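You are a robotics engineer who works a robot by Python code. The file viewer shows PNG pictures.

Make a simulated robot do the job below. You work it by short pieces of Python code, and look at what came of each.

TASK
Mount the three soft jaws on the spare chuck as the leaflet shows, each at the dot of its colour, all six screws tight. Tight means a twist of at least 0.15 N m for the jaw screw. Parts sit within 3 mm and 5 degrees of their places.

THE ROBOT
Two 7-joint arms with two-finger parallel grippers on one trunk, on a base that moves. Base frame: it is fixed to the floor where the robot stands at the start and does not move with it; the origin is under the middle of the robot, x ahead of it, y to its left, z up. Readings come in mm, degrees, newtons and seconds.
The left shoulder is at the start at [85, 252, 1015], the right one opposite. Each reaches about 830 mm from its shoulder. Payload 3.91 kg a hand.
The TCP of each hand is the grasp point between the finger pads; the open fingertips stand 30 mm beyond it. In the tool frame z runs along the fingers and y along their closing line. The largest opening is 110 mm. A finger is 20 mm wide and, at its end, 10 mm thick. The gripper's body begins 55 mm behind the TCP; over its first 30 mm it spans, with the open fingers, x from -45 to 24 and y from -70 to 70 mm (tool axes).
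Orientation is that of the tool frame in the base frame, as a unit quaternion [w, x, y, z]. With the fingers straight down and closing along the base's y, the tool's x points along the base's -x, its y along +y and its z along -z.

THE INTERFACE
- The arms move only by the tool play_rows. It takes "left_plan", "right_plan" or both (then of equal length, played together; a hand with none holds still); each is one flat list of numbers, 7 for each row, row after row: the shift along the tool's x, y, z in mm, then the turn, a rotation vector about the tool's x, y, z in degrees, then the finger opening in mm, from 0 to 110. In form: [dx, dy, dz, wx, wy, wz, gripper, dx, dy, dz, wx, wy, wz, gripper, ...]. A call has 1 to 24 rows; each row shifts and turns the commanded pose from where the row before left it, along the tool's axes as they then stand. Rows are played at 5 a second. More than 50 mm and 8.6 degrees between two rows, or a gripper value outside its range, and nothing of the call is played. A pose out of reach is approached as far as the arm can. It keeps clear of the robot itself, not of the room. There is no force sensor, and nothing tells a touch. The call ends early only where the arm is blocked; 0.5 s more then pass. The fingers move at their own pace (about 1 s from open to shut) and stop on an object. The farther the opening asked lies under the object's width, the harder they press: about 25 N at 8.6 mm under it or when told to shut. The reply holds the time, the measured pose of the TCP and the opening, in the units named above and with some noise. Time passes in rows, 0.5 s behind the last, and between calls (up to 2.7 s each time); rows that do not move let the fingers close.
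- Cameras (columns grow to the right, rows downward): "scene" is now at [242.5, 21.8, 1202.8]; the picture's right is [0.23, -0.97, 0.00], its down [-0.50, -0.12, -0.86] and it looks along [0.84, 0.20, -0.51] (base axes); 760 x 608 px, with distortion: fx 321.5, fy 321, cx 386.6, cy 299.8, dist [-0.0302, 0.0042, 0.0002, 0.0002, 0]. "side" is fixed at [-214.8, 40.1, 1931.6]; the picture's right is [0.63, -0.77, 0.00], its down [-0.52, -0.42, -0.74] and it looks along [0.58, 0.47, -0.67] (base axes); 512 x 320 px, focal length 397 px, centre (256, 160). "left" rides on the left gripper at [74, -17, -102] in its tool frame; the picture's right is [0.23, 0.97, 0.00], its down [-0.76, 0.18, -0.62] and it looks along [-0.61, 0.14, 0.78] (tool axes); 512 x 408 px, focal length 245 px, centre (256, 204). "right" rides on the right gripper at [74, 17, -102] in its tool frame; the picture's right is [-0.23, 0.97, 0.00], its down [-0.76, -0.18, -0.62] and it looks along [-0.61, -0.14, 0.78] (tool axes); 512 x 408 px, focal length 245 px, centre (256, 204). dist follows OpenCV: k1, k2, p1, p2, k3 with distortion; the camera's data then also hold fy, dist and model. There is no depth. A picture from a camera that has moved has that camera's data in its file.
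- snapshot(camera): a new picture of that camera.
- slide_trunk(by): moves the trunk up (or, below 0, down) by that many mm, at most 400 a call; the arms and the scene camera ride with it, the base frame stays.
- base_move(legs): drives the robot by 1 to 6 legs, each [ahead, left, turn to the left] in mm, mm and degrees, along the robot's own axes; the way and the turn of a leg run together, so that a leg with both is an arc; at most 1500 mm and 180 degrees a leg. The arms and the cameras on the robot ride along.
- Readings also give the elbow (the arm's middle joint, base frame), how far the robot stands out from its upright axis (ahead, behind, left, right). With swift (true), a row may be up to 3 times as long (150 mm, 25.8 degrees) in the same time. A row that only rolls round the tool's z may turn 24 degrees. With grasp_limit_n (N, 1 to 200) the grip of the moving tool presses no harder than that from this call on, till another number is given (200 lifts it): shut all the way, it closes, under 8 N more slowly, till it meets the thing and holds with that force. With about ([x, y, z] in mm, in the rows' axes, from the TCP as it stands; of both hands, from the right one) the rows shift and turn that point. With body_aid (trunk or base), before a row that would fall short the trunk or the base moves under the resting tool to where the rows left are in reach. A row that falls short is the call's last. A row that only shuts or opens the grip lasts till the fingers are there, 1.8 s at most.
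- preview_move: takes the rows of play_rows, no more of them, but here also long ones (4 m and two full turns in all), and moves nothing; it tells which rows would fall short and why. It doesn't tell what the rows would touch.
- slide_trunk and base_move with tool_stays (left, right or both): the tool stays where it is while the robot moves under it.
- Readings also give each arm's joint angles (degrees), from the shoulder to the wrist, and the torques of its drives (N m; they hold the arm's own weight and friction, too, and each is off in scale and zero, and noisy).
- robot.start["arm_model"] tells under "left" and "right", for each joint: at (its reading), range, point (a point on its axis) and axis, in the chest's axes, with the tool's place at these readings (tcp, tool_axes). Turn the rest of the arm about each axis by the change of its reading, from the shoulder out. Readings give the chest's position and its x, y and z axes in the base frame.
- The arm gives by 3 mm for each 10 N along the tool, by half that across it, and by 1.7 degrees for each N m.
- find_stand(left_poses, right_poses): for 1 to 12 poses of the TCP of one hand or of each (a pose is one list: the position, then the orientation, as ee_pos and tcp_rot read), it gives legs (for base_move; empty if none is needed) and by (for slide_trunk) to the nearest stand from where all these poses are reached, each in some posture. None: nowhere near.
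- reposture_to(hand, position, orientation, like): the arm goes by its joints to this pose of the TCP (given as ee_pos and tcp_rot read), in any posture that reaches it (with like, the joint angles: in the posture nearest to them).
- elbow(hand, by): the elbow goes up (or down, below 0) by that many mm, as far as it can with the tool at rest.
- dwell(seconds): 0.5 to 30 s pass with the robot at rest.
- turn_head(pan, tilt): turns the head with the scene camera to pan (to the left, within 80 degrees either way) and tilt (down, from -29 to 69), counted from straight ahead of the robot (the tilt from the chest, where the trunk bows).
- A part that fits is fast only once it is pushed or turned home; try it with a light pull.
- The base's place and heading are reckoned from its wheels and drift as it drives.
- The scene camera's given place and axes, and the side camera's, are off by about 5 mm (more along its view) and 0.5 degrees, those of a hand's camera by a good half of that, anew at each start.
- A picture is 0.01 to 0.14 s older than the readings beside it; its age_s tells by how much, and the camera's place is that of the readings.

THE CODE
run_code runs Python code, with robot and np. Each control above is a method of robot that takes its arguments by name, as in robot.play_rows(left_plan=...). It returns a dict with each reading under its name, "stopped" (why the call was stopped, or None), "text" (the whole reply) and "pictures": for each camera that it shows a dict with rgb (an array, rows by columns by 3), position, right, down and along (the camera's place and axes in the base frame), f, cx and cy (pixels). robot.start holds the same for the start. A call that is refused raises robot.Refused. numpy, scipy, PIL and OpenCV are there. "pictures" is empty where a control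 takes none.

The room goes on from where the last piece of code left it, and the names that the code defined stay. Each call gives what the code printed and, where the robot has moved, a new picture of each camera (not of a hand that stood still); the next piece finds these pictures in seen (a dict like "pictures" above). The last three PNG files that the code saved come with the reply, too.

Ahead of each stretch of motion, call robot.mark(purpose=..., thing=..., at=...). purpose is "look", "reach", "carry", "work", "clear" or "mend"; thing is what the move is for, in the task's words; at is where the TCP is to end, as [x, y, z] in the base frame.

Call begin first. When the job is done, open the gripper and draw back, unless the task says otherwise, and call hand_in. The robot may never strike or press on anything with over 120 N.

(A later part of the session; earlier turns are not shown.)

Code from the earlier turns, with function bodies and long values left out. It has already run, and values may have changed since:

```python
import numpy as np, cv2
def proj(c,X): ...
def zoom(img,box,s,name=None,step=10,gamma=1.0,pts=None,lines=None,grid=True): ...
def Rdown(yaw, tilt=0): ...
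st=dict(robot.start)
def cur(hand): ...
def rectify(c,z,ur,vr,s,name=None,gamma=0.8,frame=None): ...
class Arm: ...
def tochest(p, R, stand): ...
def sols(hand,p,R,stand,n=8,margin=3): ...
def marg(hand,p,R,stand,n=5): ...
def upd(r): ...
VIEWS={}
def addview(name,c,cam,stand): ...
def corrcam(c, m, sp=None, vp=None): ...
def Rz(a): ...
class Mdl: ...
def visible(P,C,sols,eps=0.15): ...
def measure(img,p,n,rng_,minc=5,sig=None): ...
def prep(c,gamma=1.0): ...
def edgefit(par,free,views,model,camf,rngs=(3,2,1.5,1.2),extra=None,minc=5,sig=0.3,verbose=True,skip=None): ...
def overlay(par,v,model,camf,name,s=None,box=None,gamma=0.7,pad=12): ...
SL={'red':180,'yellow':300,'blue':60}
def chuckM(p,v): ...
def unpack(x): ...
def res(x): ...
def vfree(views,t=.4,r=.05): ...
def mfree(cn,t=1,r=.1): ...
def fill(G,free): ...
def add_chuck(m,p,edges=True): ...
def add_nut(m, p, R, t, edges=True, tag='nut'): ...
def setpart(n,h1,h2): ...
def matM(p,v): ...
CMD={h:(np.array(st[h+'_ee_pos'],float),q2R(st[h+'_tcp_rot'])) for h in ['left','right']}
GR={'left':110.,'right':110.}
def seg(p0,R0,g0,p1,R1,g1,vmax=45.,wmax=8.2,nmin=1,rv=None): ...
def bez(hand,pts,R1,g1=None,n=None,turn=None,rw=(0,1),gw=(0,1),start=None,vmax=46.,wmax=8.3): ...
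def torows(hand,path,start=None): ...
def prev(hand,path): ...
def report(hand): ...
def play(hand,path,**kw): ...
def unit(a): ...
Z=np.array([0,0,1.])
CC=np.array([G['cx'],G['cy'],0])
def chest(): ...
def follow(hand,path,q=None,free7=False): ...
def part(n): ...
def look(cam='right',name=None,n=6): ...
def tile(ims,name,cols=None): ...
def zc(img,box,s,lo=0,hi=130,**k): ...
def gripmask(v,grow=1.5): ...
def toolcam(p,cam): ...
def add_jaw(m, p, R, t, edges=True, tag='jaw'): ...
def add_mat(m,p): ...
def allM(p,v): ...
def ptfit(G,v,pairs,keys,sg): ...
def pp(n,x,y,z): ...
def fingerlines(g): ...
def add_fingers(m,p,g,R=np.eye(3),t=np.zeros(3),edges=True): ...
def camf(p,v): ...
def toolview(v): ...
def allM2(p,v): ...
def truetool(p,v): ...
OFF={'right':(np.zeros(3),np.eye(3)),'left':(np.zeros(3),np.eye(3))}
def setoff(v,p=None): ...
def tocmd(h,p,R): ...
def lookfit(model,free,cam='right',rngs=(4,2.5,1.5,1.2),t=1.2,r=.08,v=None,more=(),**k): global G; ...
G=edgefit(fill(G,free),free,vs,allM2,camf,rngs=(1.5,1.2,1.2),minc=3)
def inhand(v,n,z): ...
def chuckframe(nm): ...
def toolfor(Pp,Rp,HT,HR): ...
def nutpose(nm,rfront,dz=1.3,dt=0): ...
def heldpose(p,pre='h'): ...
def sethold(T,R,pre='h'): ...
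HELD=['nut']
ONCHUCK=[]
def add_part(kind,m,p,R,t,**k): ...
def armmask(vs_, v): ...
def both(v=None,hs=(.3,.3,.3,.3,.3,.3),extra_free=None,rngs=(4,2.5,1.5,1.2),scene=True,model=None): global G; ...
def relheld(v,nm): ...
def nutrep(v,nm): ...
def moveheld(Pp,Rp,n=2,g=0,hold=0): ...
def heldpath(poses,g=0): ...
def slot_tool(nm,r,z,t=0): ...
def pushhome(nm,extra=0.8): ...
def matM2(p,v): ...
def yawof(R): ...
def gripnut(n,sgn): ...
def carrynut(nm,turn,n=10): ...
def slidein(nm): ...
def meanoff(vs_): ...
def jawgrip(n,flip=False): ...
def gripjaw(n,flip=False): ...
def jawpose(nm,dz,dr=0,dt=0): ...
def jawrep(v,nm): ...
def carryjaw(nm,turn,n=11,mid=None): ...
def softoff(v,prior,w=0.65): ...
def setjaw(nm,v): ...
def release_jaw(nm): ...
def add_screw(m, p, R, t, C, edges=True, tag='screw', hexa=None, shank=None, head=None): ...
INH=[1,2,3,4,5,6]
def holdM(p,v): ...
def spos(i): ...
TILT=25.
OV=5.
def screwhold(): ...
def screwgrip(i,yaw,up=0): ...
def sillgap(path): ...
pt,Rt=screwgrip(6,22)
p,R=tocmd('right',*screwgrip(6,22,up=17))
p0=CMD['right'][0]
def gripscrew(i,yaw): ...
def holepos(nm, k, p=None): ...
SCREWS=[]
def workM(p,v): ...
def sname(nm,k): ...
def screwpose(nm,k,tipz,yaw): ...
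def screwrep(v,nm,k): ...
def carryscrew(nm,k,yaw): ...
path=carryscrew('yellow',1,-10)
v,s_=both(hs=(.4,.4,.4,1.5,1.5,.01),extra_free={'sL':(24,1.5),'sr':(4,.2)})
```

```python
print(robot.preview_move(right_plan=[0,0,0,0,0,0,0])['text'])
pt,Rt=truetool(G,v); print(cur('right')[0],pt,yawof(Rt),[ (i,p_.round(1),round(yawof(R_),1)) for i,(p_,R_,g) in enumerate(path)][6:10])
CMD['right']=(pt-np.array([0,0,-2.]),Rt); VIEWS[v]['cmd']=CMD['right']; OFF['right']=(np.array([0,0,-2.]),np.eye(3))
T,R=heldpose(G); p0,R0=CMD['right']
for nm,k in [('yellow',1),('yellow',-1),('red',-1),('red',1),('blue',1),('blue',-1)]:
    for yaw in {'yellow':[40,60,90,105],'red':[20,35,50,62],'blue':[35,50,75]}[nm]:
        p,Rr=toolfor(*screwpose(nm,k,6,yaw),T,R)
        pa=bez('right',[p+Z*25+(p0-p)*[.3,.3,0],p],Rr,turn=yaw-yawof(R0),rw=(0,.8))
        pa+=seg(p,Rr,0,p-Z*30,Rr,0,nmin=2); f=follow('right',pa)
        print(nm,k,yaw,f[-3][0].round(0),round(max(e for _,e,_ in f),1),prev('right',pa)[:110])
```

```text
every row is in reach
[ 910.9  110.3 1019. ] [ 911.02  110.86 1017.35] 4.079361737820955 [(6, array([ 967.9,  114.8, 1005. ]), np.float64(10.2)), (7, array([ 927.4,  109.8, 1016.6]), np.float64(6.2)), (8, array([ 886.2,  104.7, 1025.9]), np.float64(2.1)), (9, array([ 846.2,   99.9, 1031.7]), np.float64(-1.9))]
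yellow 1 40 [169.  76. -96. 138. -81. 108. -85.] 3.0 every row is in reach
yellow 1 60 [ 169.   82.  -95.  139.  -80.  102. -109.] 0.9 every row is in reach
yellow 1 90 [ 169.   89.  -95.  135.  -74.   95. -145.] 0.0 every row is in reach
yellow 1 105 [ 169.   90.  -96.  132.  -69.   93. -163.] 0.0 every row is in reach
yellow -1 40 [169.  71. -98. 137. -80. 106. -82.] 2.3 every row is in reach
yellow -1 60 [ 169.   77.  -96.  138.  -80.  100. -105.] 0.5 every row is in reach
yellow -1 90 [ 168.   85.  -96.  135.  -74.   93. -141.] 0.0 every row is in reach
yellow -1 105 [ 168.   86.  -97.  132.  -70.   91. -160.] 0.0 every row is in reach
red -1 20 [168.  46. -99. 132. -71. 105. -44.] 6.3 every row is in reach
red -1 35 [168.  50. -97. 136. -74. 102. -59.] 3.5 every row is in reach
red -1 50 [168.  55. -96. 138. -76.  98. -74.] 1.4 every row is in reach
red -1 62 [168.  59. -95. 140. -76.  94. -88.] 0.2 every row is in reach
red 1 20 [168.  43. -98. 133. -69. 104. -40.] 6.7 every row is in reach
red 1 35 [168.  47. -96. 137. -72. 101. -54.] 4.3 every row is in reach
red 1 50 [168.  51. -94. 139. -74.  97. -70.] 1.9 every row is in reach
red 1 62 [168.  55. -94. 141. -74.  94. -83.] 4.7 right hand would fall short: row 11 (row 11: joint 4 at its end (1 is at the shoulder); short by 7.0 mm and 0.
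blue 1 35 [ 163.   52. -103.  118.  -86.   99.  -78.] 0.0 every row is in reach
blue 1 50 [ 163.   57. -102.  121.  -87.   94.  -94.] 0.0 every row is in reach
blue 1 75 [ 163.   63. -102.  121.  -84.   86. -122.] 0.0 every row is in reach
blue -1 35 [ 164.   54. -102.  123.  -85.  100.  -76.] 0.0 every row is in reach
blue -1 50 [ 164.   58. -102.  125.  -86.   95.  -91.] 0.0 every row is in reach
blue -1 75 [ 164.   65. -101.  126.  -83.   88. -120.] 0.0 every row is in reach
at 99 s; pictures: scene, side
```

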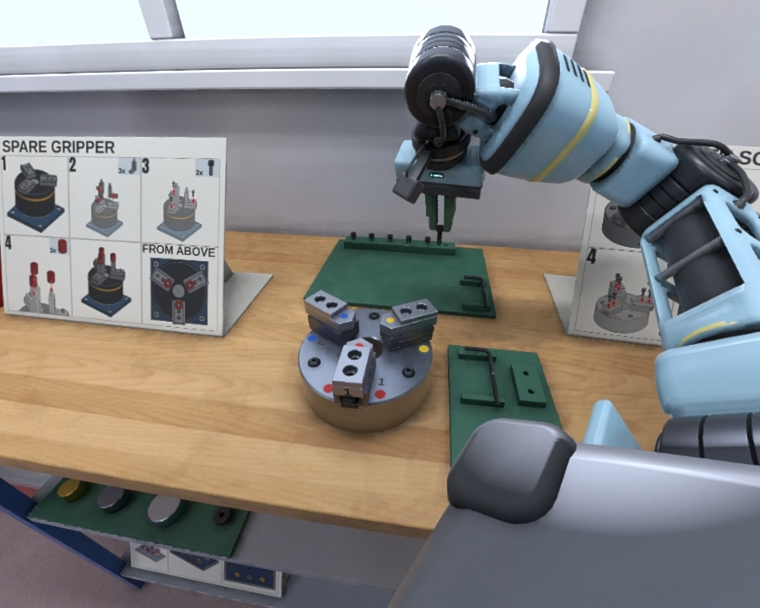

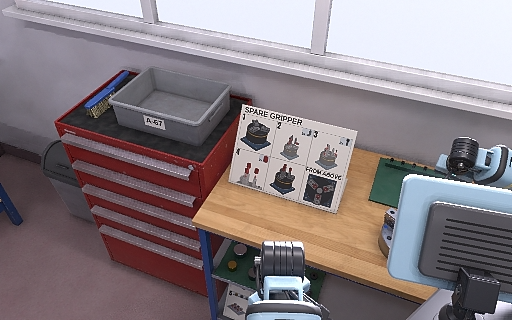

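```python
def go(hand,path,**kw):
    t=prev(hand,path); print(len(path),'rows:',t,'| sill',sillgap(path).min())
    if 'every row' not in t or sillgap(path).min()<15: raise RuntimeError('not played')
    r=play(hand,path,**kw)
    if np.linalg.norm(cur(hand)[0]-CMD[hand][0])>7: print('SHORT',r['text']); CMD[hand]=cur(hand); raise RuntimeError('fell short')
    return r
yaw=75
p,R=tocmd('right',*toolfor(*screwpose('yellow',1,6,yaw),T,heldpose(G)[1]))
robot.mark(purpose='carry',thing='jaw screw',at=[float(x) for x in p-Z*29])
path=bez('right',[p+Z*22+(p0-p)*[.3,.3,0],p+Z*3],R,turn=yaw-yawof(R0),rw=(0,.9))+[(p,R,0)]
go('right',path)
G['sr']=3.9
v,s_=both(hs=(.3,.3,.3,.7,.7,.01)); screwrep(v,'yellow',1)
tile([overlay(G,v,workM,camf,None,box=(190,50,330,200),s=6),overlay(G,s_,workM,camf,None,box=(380,255,460,345),s=10)],'a.png')
```

```text
11 rows: every row is in reach | sill 229.0
right t 101.4 pos [ 763.3   78.  1012.6] err [ 1.91 -0.65 -0.4 ] rot err [0.   0.17 0.15] gap 11.4 
   q [157.4, 86.3, -81.7, 137.5, -76.9, 99.3, -127.3] tq [5.59, -6.39, 6.01, -3.43, -0.31, -0.19, -0.07] elbow uv [ 820.94 -468.25 1043.1 ] chest [342.7, -123.5, 1022.9]
n {'r63': 615, 's64': 671} med|r|px 0.17
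hx=2.48(0.15), hy=-0.12(0.17), hz=26.30(0.22), hrx=1.47(0.47), hry=-0.35(0.41), hrz=-0.00(0.01)
true [ 763.07   76.18 1011.98] true-cmd [ 1.69 -2.47 -1.02] [-0.02  0.26  0.29]
head-hole [ 1.51 -2.47 38.99] tip-hole [ 1.4  -2.5   7.04] lean deg [0.18 0.04]
at 101 s; pictures: scene, right, side, a.png
```

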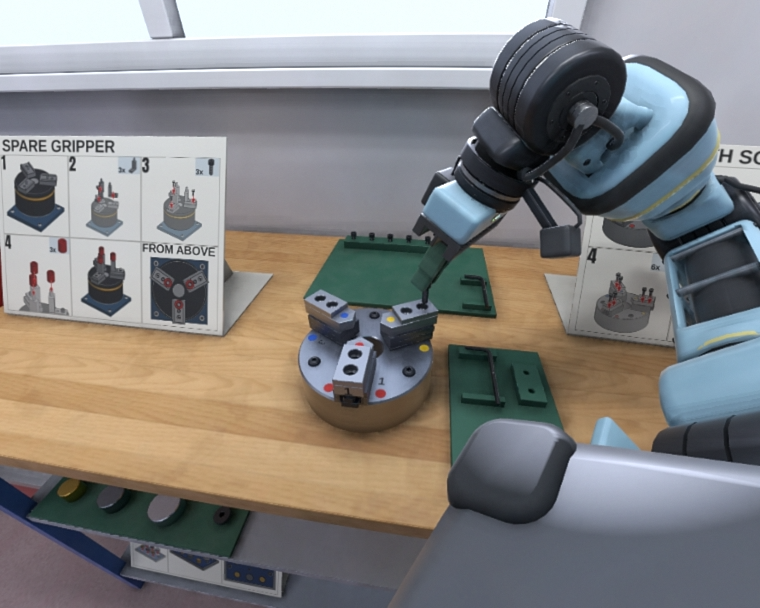

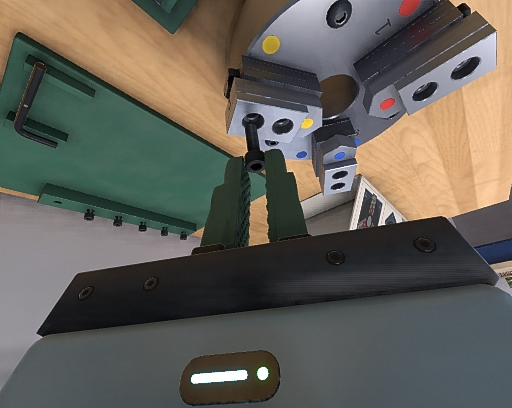

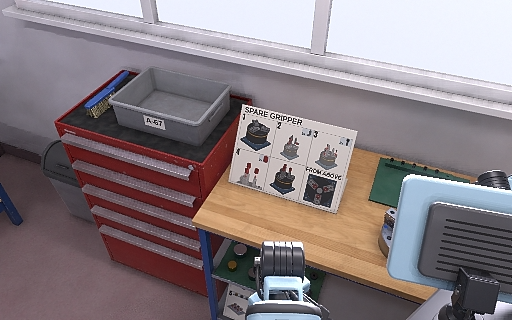

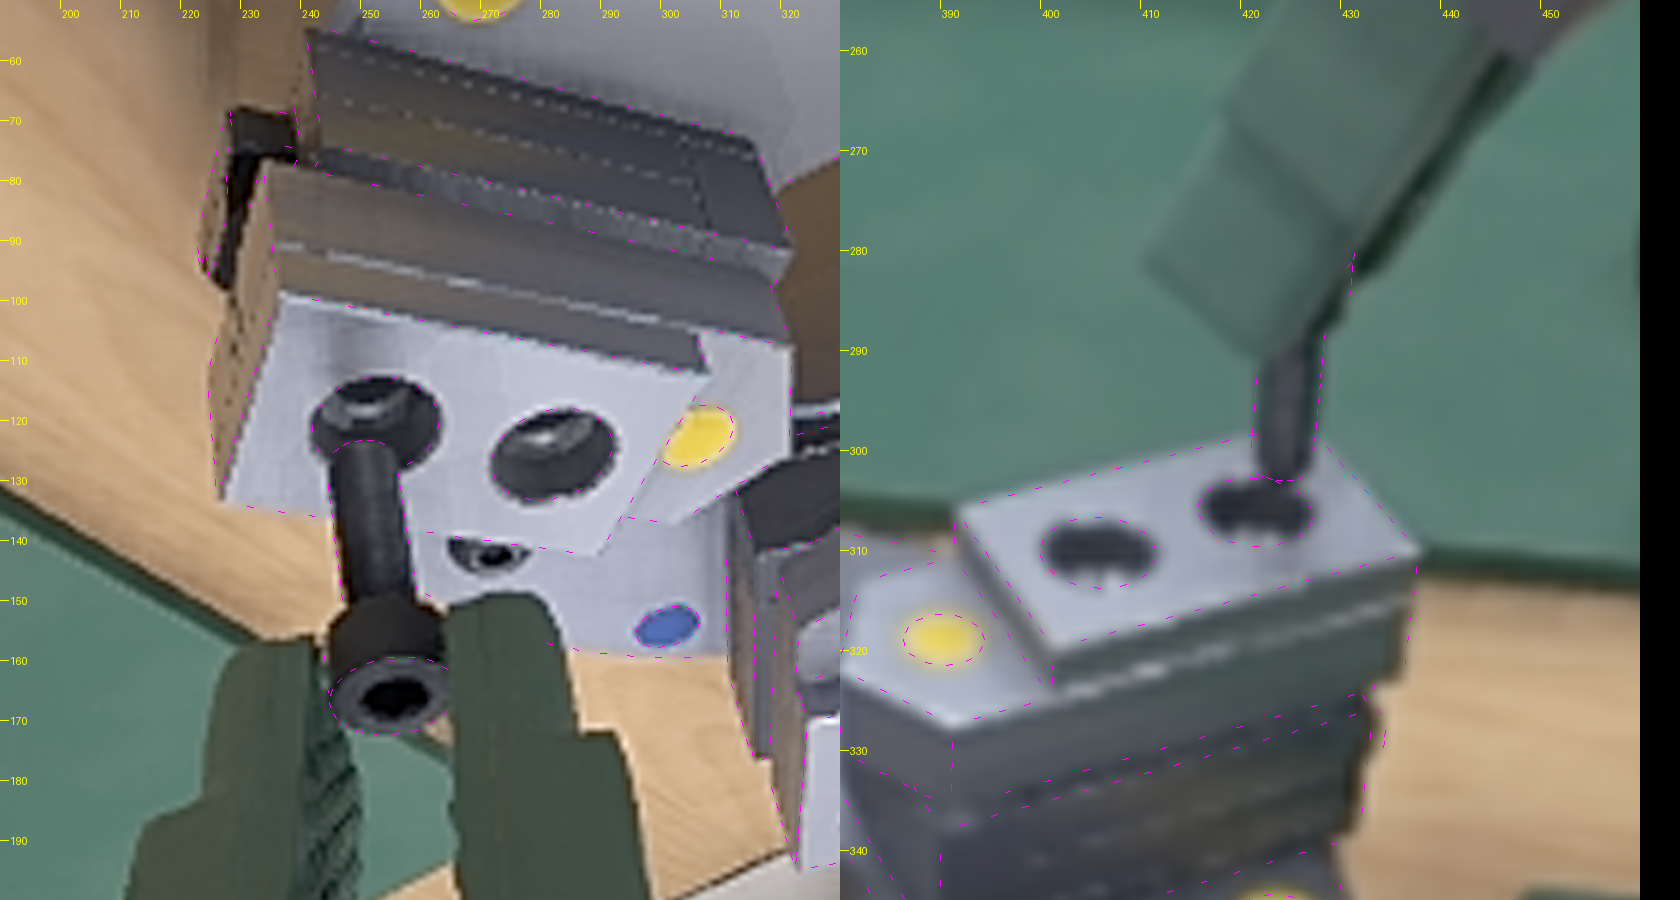

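```python
def insertscrew(nm,k,yaw):
    play('right',heldpath([screwpose(nm,k,z_,yaw) for z_ in (3,-2,-6)]))
    v,s_=both(hs=(.1,.1,.1,.2,.2,.01),rngs=(3,2,1.5,1.2),scene=False,model=workM_in(nm,k)); screwrep(v,nm,k); return v
def workM_in(nm,k):
    def f(p,v):
        m=workM(p,v); bad=np.char.startswith(m.tag.astype(str),'held')&(m.P[:,2]<holepos(nm,k,p)[2]+.5)
        m.P=m.P.copy(); m.sol.append((np.array([[0,0,1.]]),np.array([-1e4]))); m.bad=bad; return m
    return f
v=insertscrew('yellow',1,75)
overlay(G,v,workM,camf,'a.png',box=(190,70,330,200),s=6)
```

```text
right t 102.4 pos [761.9  80.  999.4] err [ 2.14 -1.11 -0.54] rot err [0.06 0.31 0.14] gap 11.4 
   q [155.6, 86.7, -82.5, 138.8, -79.0, 97.7, -126.4] tq [5.37, -5.61, 5.6, -2.97, -0.4, -0.27, -0.04] elbow uv [ 820.36 -468.81 1039.1 ] chest [342.6, -123.5, 1022.9]
n {'r65': 594} med|r|px 0.21
hx=2.48(0.09), hy=-0.13(0.08), hz=26.30(0.10), hrx=1.48(0.18), hry=-0.35(0.20), hrz=-0.00(0.01)
true [761.59  79.25 998.98] true-cmd [ 1.83 -1.86 -0.96] [-0.09  0.39  0.07]
head-hole [ 0.12  0.57 25.99] tip-hole [ 0.05  0.52 -5.96] lean deg [0.11 0.08]
at 102 s; pictures: scene, right, side, a.png
```

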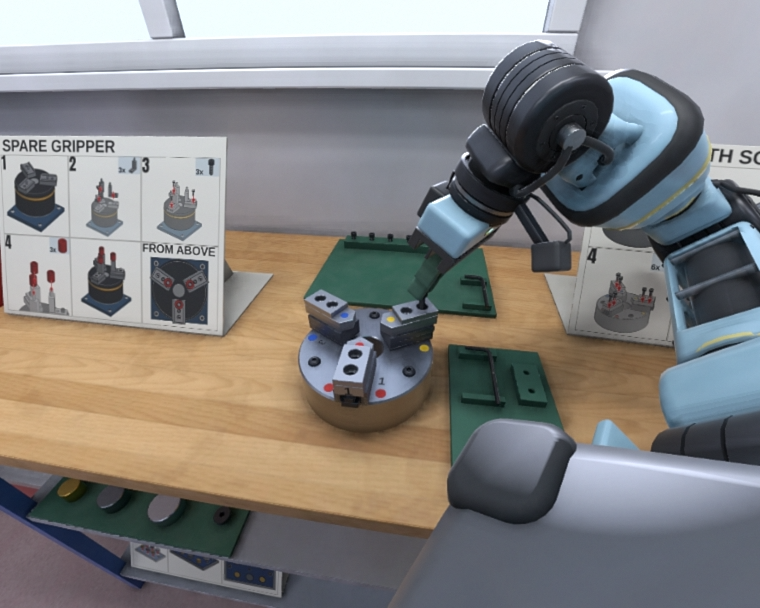

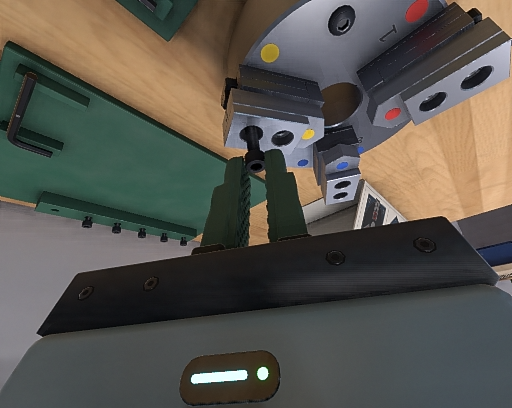

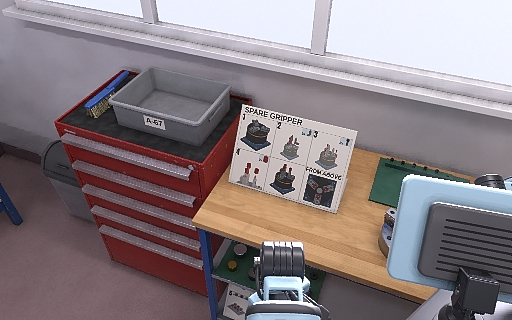

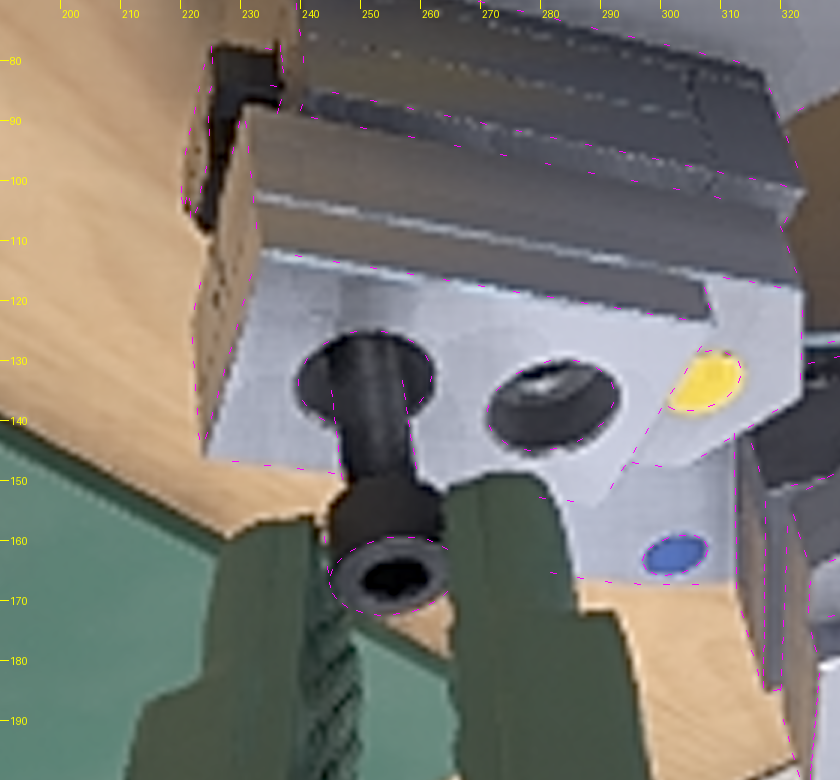

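```python
meanoff(['r63','r65','r65','r65'])
robot.mark(purpose='work',thing='jaw screw into the yellow jaw',at=[float(x) for x in CMD['right'][0]-Z*18])
play('right',heldpath([screwpose('yellow',1,z_,75) for z_ in (-7,-9,-12)]))
v,s_=both(hs=(.2,.1,.3,.3,1,.01),rngs=(3,2,1.5,1.2),scene=False); screwrep(v,'yellow',1)
pt,Rt=truetool(G,v); hz=(pt+Rt@heldpose(G)[0]-holepos('yellow',1))[2]
if hz<21:
    play('right',heldpath([screwpose('yellow',1,z_,75) for z_ in (-16,-20,-23,-24.2)]))
    v,s_=both(hs=(.2,.1,.3,.3,1,.01),rngs=(3,2,1.5,1.2),scene=False); screwrep(v,'yellow',1)
overlay(G,v,workM,camf,'a.png',box=(190,90,330,220),s=6)
```

```text
mean off [ 1.79 -2.01 -0.97] [-0.07  0.36  0.13]
right t 103.3 pos [761.5  78.3 992.7] err [ 1.84 -2.35 -1.2 ] rot err [-0.01  0.39 -0.03] gap 11.4 
   q [155.0, 87.4, -82.8, 139.6, -79.6, 97.0, -126.3] tq [5.3, -5.33, 6.18, -3.42, -0.33, -0.32, -0.13] elbow uv [ 816.87 -472.46 1037.6 ] chest [342.6, -123.5, 1022.9]
n {'r66': 588} med|r|px 0.22
hx=2.48(0.15), hy=-0.13(0.09), hz=26.31(0.25), hrx=1.52(0.28), hry=-0.34(0.84), hrz=-0.00(0.01)
true [761.01  78.15 993.16] true-cmd [ 1.35 -2.51 -0.74] [-0.12  0.45 -0.09]
head-hole [-0.44 -0.52 20.16] tip-hole [ -0.48  -0.56 -11.78] lean deg [0.06 0.06]
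right t 104.2 pos [761.1  79.6 979.8] err [ 0.99 -1.54 -1.67] rot err [0.13 0.09 0.17] gap 11.4 
   q [153.5, 88.5, -83.6, 141.0, -81.7, 95.3, -126.9] tq [4.41, -6.65, 6.08, -2.6, 0.02, -0.37, 0.03] elbow uv [ 816.13 -476.   1034.5 ] chest [342.6, -123.6, 1023.0]
n {'r67': 544} med|r|px 0.24
hx=2.49(0.15), hy=-0.13(0.10), hz=26.32(0.25), hrx=1.52(0.30), hry=-0.34(0.84), hrz=-0.00(0.01)
true [761.56  78.78 981.12] true-cmd [ 1.44 -2.36 -0.35] [0.12 0.06 0.19]
head-hole [0.22 0.26 8.18] tip-hole [  0.44   0.39 -23.77] lean deg [-0.39 -0.24]
at 104 s; pictures: scene, right, side, a.png
```

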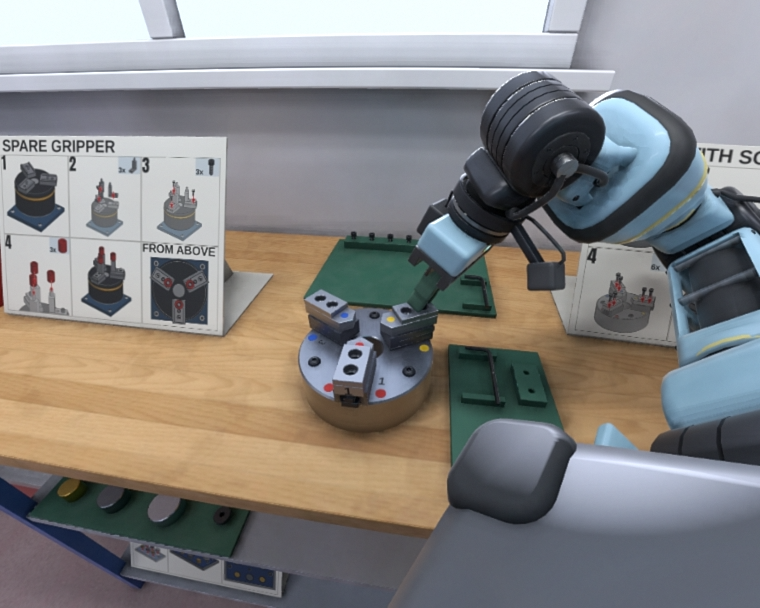

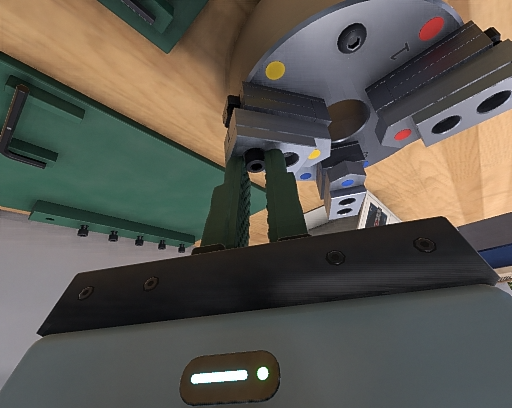

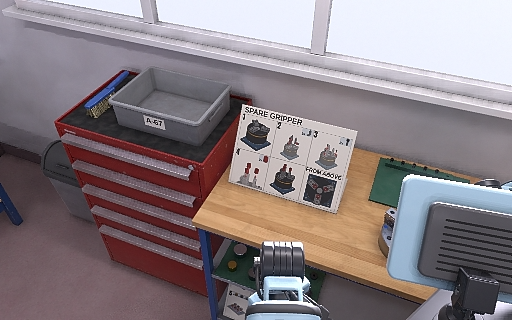

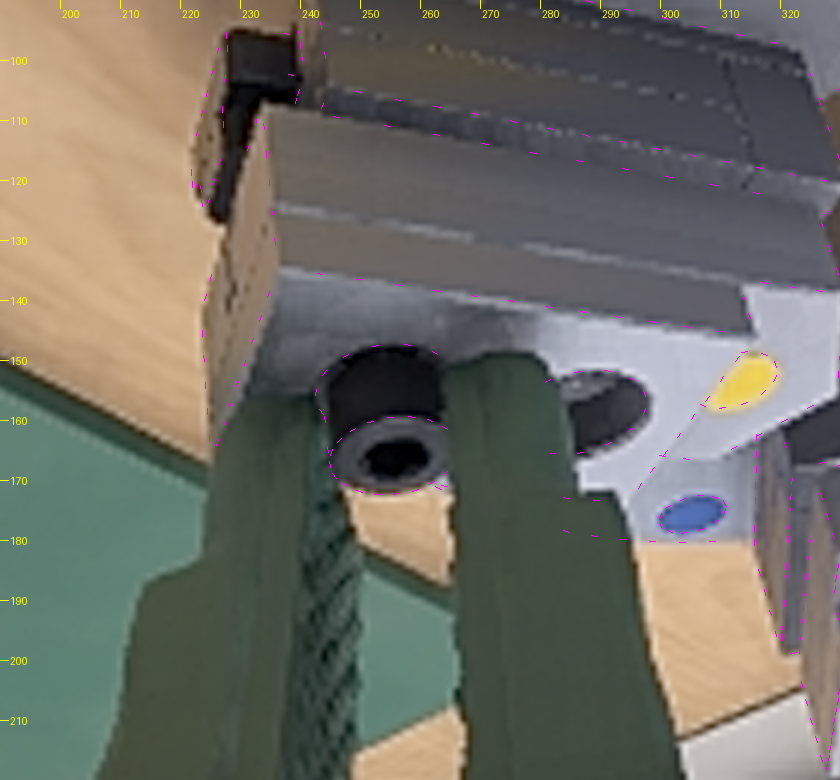

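```python
def dropscrew(nm,k):
    p0,R0=CMD['right']; robot.mark(purpose='clear',thing='jaw screw',at=[float(x) for x in p0+Z*18])
    play('right',[(p0,R0,18),(p0+Z*4,R0,19),(p0+Z*18,R0,24)]); HELD[0]=None
    pre=sname(nm,k); G.update({pre+'x':0.,pre+'y':0.,pre+'z':4.}); SCREWS.append((nm,k)); jp='j'+nm[0]+'_'
    v,s_=both(extra_free={pre+'x':(0,.3),pre+'y':(0,.3),pre+'z':(None,4),jp+'r':(None,.5),jp+'t':(None,.5),jp+'a':(None,.5)},rngs=(5,3,2,1.5,1.2))
    c=camf(G,s_); u_=proj(c,holepos(nm,k))[0]; u2=proj(camf(G,v),holepos(nm,k))[0]
    tile([overlay(G,v,workM,camf,None,box=np.r_[u2-[60,55],u2+[60,55]],s=7),overlay(G,s_,workM,camf,None,box=np.r_[u_-35,u_+35],s=11)],'b.png')
    return v
v=dropscrew('yellow',1)
```

```text
right t 105.7 pos [760.2  78.3 998.6] err [ 0.09 -2.84 -0.87] rot err [0.06 0.18 0.18] gap 23.6 
   q [154.5, 86.9, -81.4, 139.2, -79.2, 97.5, -126.8] tq [6.71, -5.3, 6.25, -3.45, -0.33, -0.23, -0.02] elbow uv [ 819.43 -467.38 1038.8 ] chest [342.6, -123.6, 1022.9]
n {'r68': 576, 's69': 663} med|r|px 0.19
wyo_x=0.13(0.16), wyo_y=0.11(0.20), wyo_z=4.52(0.23), jy_r=67.49(0.08), jy_t=-0.18(0.09), jy_a=0.54(0.18)
true [760.74  78.69 997.87] true-cmd [ 0.62 -2.45 -1.61] [0.03 0.2  0.19]
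at 106 s; pictures: scene, right, side, b.png
```

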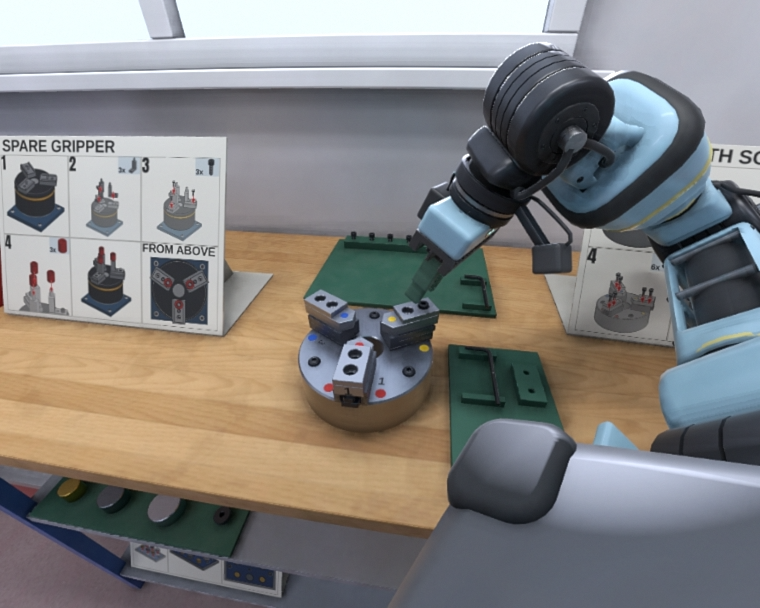

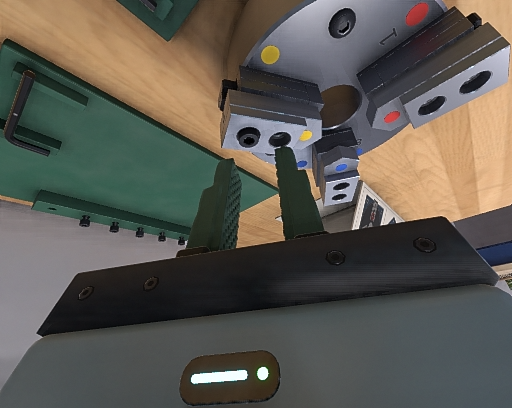

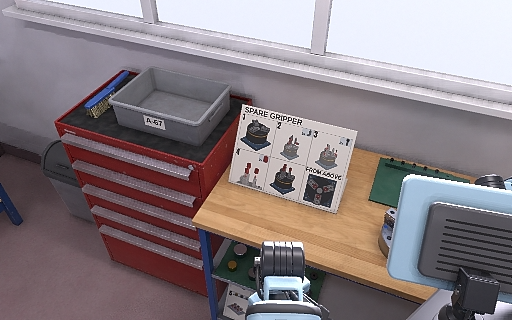

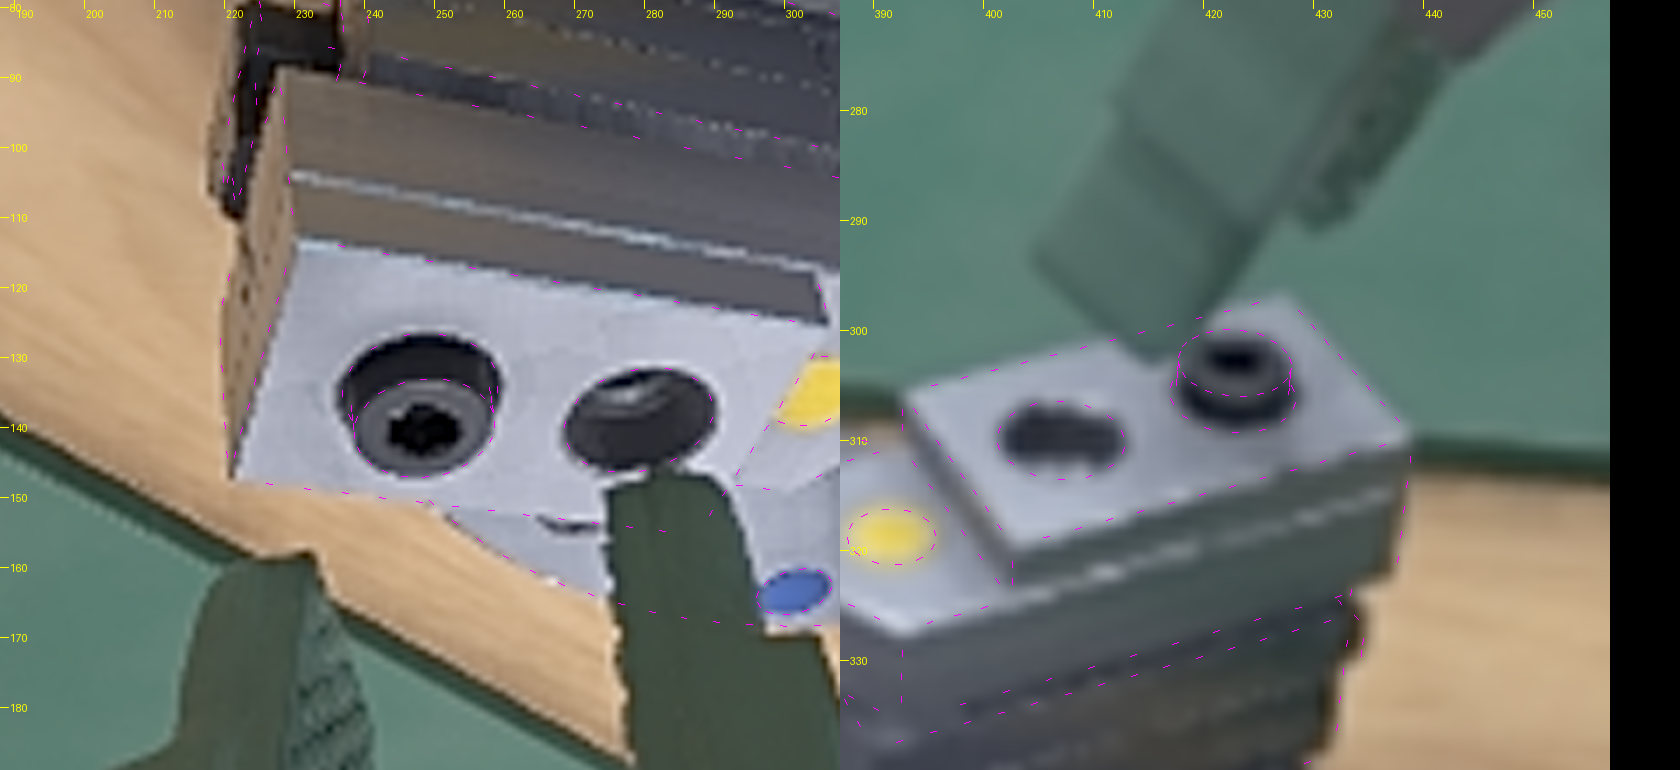

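```python
for vv in ['r63','r65','r66','r67','r68']:
    Gt=dict(G); 
    if vv!='r68': Gt.update(jy_r=65.9,jy_t=0.,jy_a=.18)
    else: Gt['nyr']=67.
    sv=list(SCREWS)
    if vv!='r68': SCREWS.clear()
    fr={k:(None,2) for k in ['jy_r','jy_t','jy_a','jy_z','nyr']}; fr.update(vfree([vv],1.2,.08))
    Gt=edgefit(Gt,fr,[vv],workM,camf,rngs=(2,1.5,1.2),minc=3); SCREWS[:]=sv
G['nyr']=Gt['nyr']
tile([zoom(VIEWS['r67']['c']['rgb'],(210,85,340,185),6.5,gamma=.7),zoom(VIEWS['r68']['c']['rgb'],(205,65,335,165),6.5,gamma=.7)],'a.png')
```

```text
n {'r63': 594} med|r|px 0.19
jy_r=65.81(0.18), jy_t=-0.09(0.26), jy_a=-0.05(0.20), jy_z=22.47(0.31), nyr=65.97(0.14)
n {'r65': 580} med|r|px 0.21
jy_r=65.69(0.16), jy_t=-0.04(0.25), jy_a=-0.05(0.20), jy_z=22.34(0.28), nyr=65.92(0.13)
n {'r66': 579} med|r|px 0.22
jy_r=65.87(0.16), jy_t=-0.35(0.24), jy_a=-0.01(0.20), jy_z=22.68(0.26), nyr=65.93(0.13)
n {'r67': 541} med|r|px 0.24
jy_r=65.79(0.18), jy_t=-0.17(0.25), jy_a=-0.13(0.21), jy_z=22.52(0.25), nyr=65.90(0.13)
n {'r68': 576} med|r|px 0.21
jy_r=67.54(0.15), jy_t=-0.23(0.24), jy_a=0.63(0.20), jy_z=22.49(0.26), nyr=67.75(0.13)
at 106 s; pictures: a.png
```

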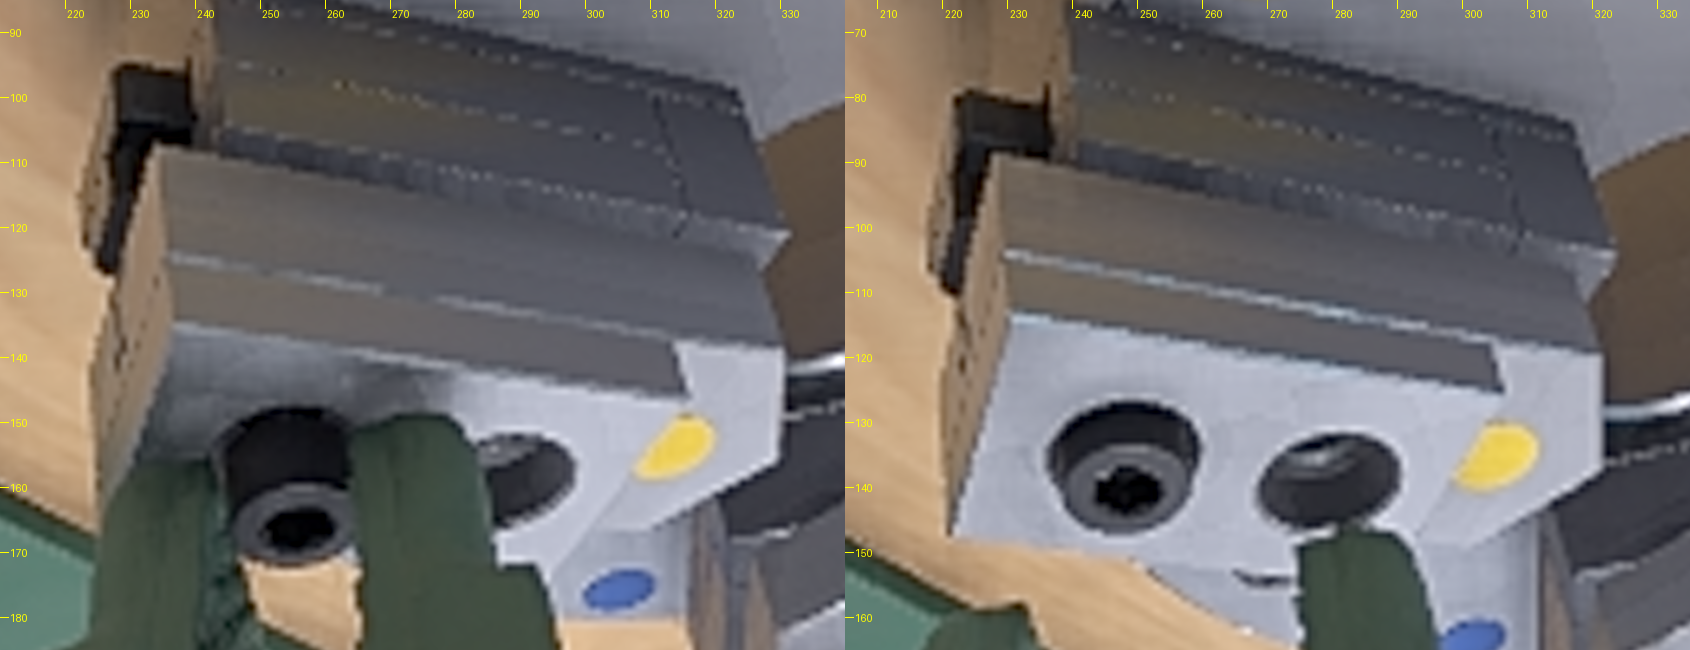

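```python
OFFH=[(np.array([.8,.2,-2.6]),np.eye(3))]
def toscrew(i,yaw):
    robot.mark(purpose='reach',thing='jaw screw',at=[float(x) for x in screwgrip(i,yaw)[0]])
    OFF['right']=OFFH[0]
    p,R=tocmd('right',*screwgrip(i,yaw,up=16)); p0,R0=CMD['right']; back=-unit(yaw)
    path=bez('right',[p0+Z*14+(p-p0)*[.25,.25,0],p+Z*60+back*50,p],R,24,turn=yaw-yawof(R0),rw=(.15,.95),n=8)
    go('right',path)
    v=lookfit(holdM,{'s%dx'%i:(None,.3),'s%dy'%i:(None,.3)}); OFFH[0]=(OFF['right'][0],np.eye(3))
    overlay(G,v,holdM,camf,'a.png',box=(180,60,512,240),gamma=.6)
toscrew(5,30)
```

```text
9 rows: every row is in reach | sill 60.0
right t 108.1 pos [1077.4  171.3  932.9] err [-0.11 -0.23 -0.76] rot err [-0.05  0.2   0.53] gap 23.6 
   q [134.1, 78.1, -85.9, 81.6, -108.4, 86.5, -133.0] tq [11.78, -2.88, 8.63, 0.19, -0.31, -0.3, -0.06] elbow uv [ 840.9  -414.61 1034.  ] chest [341.2, -125.5, 1027.1]
n {'r70': 175} med|r|px 0.15
s5x=1085.33(0.15), s5y=175.78(0.14), _r70_0=0.19(0.20), _r70_1=-1.22(0.22), _r70_2=-0.31(0.16), _r70_3=-0.04(0.07), _r70_4=-0.01(0.05), _r70_5=0.07(0.03)
true [1078.24  170.79  930.96] true-cmd [ 0.73 -0.73 -2.7 ] [-0.08  0.27  0.56]
at 108 s; pictures: scene, right, side, a.png
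```

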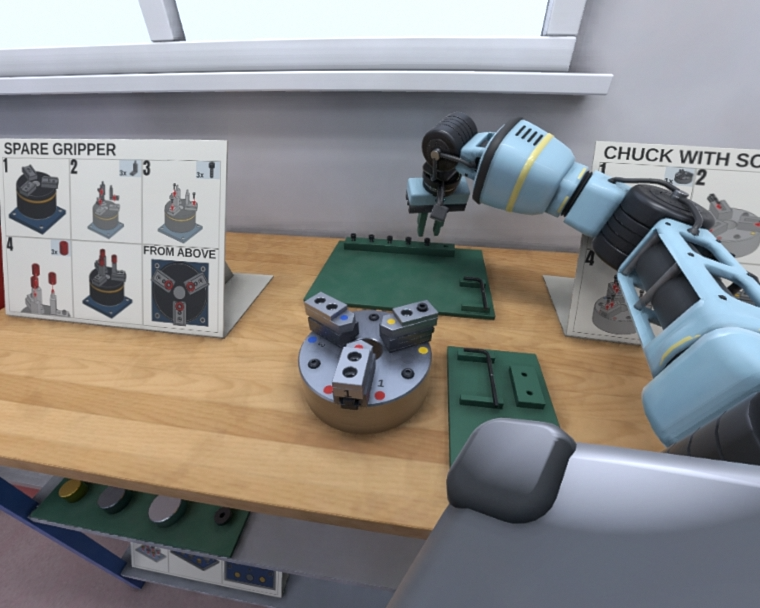

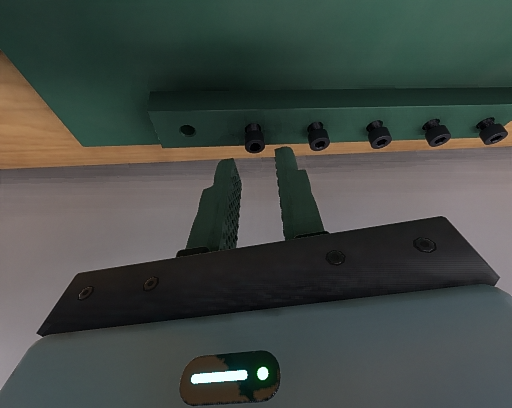

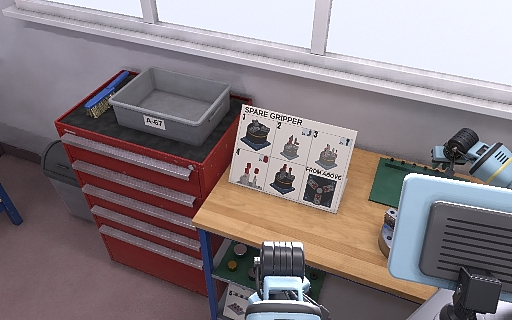

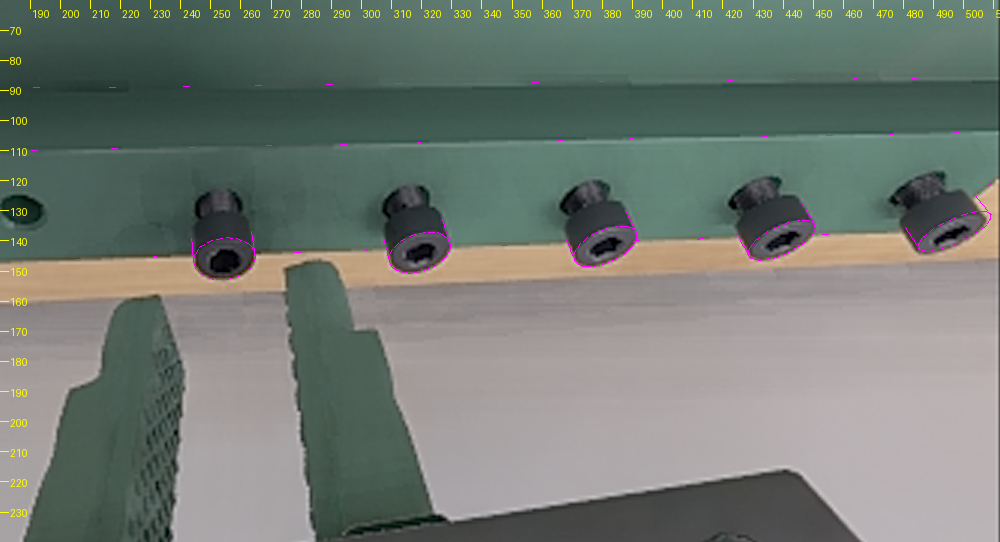

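```python
OFFC=[np.array([1.3,-2.2,-1.0])]
def carryscrew(nm,k,yaw,up=20):
    G['hy']=-.1; T,R=heldpose(G); pt,Rt=toolfor(*screwpose(nm,k,8,yaw),T,R); pe,_=toolfor(*screwpose(nm,k,-21.5,yaw),T,R)
    robot.mark(purpose='carry',thing='jaw screw',at=[float(x) for x in pe])
    p0,R0=CMD['right']; OFF['right']=(OFFC[0],np.eye(3))
    p,R=tocmd('right',pt,Rt); back=-unit(yawof(R0))
    path=[(p0+Z*6,R0,0),(p0+Z*16,R0,0),(p0+Z*28,R0,0)]
    path+=bez('right',[p0+Z*60+back*25,p+Z*up+(p0-p)*[.55,.55,0],p+Z*up*.7+(p0-p)*[.1,.1,0],p+Z*3],R,turn=yaw-yawof(R0),rw=(.0,.85),n=9,start=path[-1])+[(p,R,0)]
    tips=[p_+R_@T-Z*32 for p_,R_,g in path]; low=min([t[2] for t in tips if np.linalg.norm(t[:2]-CC[:2])<130]+[9999]); print('lowest tip over the chuck',round(low,1))
    if low<955: raise RuntimeError('low')
    go('right',path)
    v,s_=both(hs=(.4,.3,.4,1.5,1.5,.01)); screwrep(v,nm,k); OFFC[0]=OFF['right'][0]
    u_=proj(camf(G,s_),holepos(nm,k)+Z*12)[0]
    tile([overlay(G,v,workM,camf,None,box=(190,60,330,200),s=6),overlay(G,s_,workM,camf,None,box=np.r_[u_-38,u_+38],s=11)],'a.png')
    return v
gripscrew(5,30)
if 10.5<st['right_finger_gap']<13.2: v=carryscrew('yellow',-1,95)
```

```text
right t 109.6 pos [1077.8  172.   915.6] err [ 0.25 -0.44 -2.15] rot err [-0.08  0.19  0.1 ] gap 11.9 
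   q [132.2, 78.5, -86.4, 82.5, -109.0, 84.5, -130.9] tq [11.63, -2.02, 8.73, 0.18, -0.31, -0.16, 0.01] elbow uv [ 838.74 -419.4  1027.7 ] chest [341.3, -125.5, 1027.1]
n {'r71': 136} med|r|px 0.12
s5x=1085.14(0.34), s5y=175.68(0.38), _r71_0=-0.50(0.20), _r71_1=-0.78(0.21), _r71_2=0.92(0.16), _r71_3=-0.03(0.07), _r71_4=0.02(0.06), _r71_5=-0.03(0.04)
true [1077.82  171.7   915.33] true-cmd [ 0.27 -0.74 -2.43] [-0.03  0.26  0.24]
in hand [ 2.85 -0.18 25.79] planned [ 2.89  0.   25.47]
lowest tip over the chuck 957.0
14 rows: every row is in reach | sill 54.0
right t 112.8 pos [ 749.8   93.  1013.5] err [ 2.14 -2.04 -0.05] rot err [-0.2   0.4   0.07] gap 11.8 
   q [138.7, 85.0, -65.3, 135.1, -74.7, 94.7, -145.7] tq [6.35, -2.99, 5.96, -3.59, -0.23, -0.4, -0.08] elbow uv [ 824.18 -459.82 1041.1 ] chest [341.5, -125.6, 1027.1]
n {'r72': 524, 's73': 696} med|r|px 0.17
hx=3.07(0.17), hy=-0.11(0.20), hz=25.72(0.25), hrx=0.03(0.58), hry=0.32(0.53), hrz=-0.00(0.01)
true [ 748.99   92.09 1013.13] true-cmd [ 1.33 -2.95 -0.42] [-0.18  0.32 -0.09]
head-hole [-0.06 -1.05 40.48] tip-hole [-0.21 -1.33  8.53] lean deg [0.27 0.5 ]
at 113 s; pictures: scene, right, side, a.png
```

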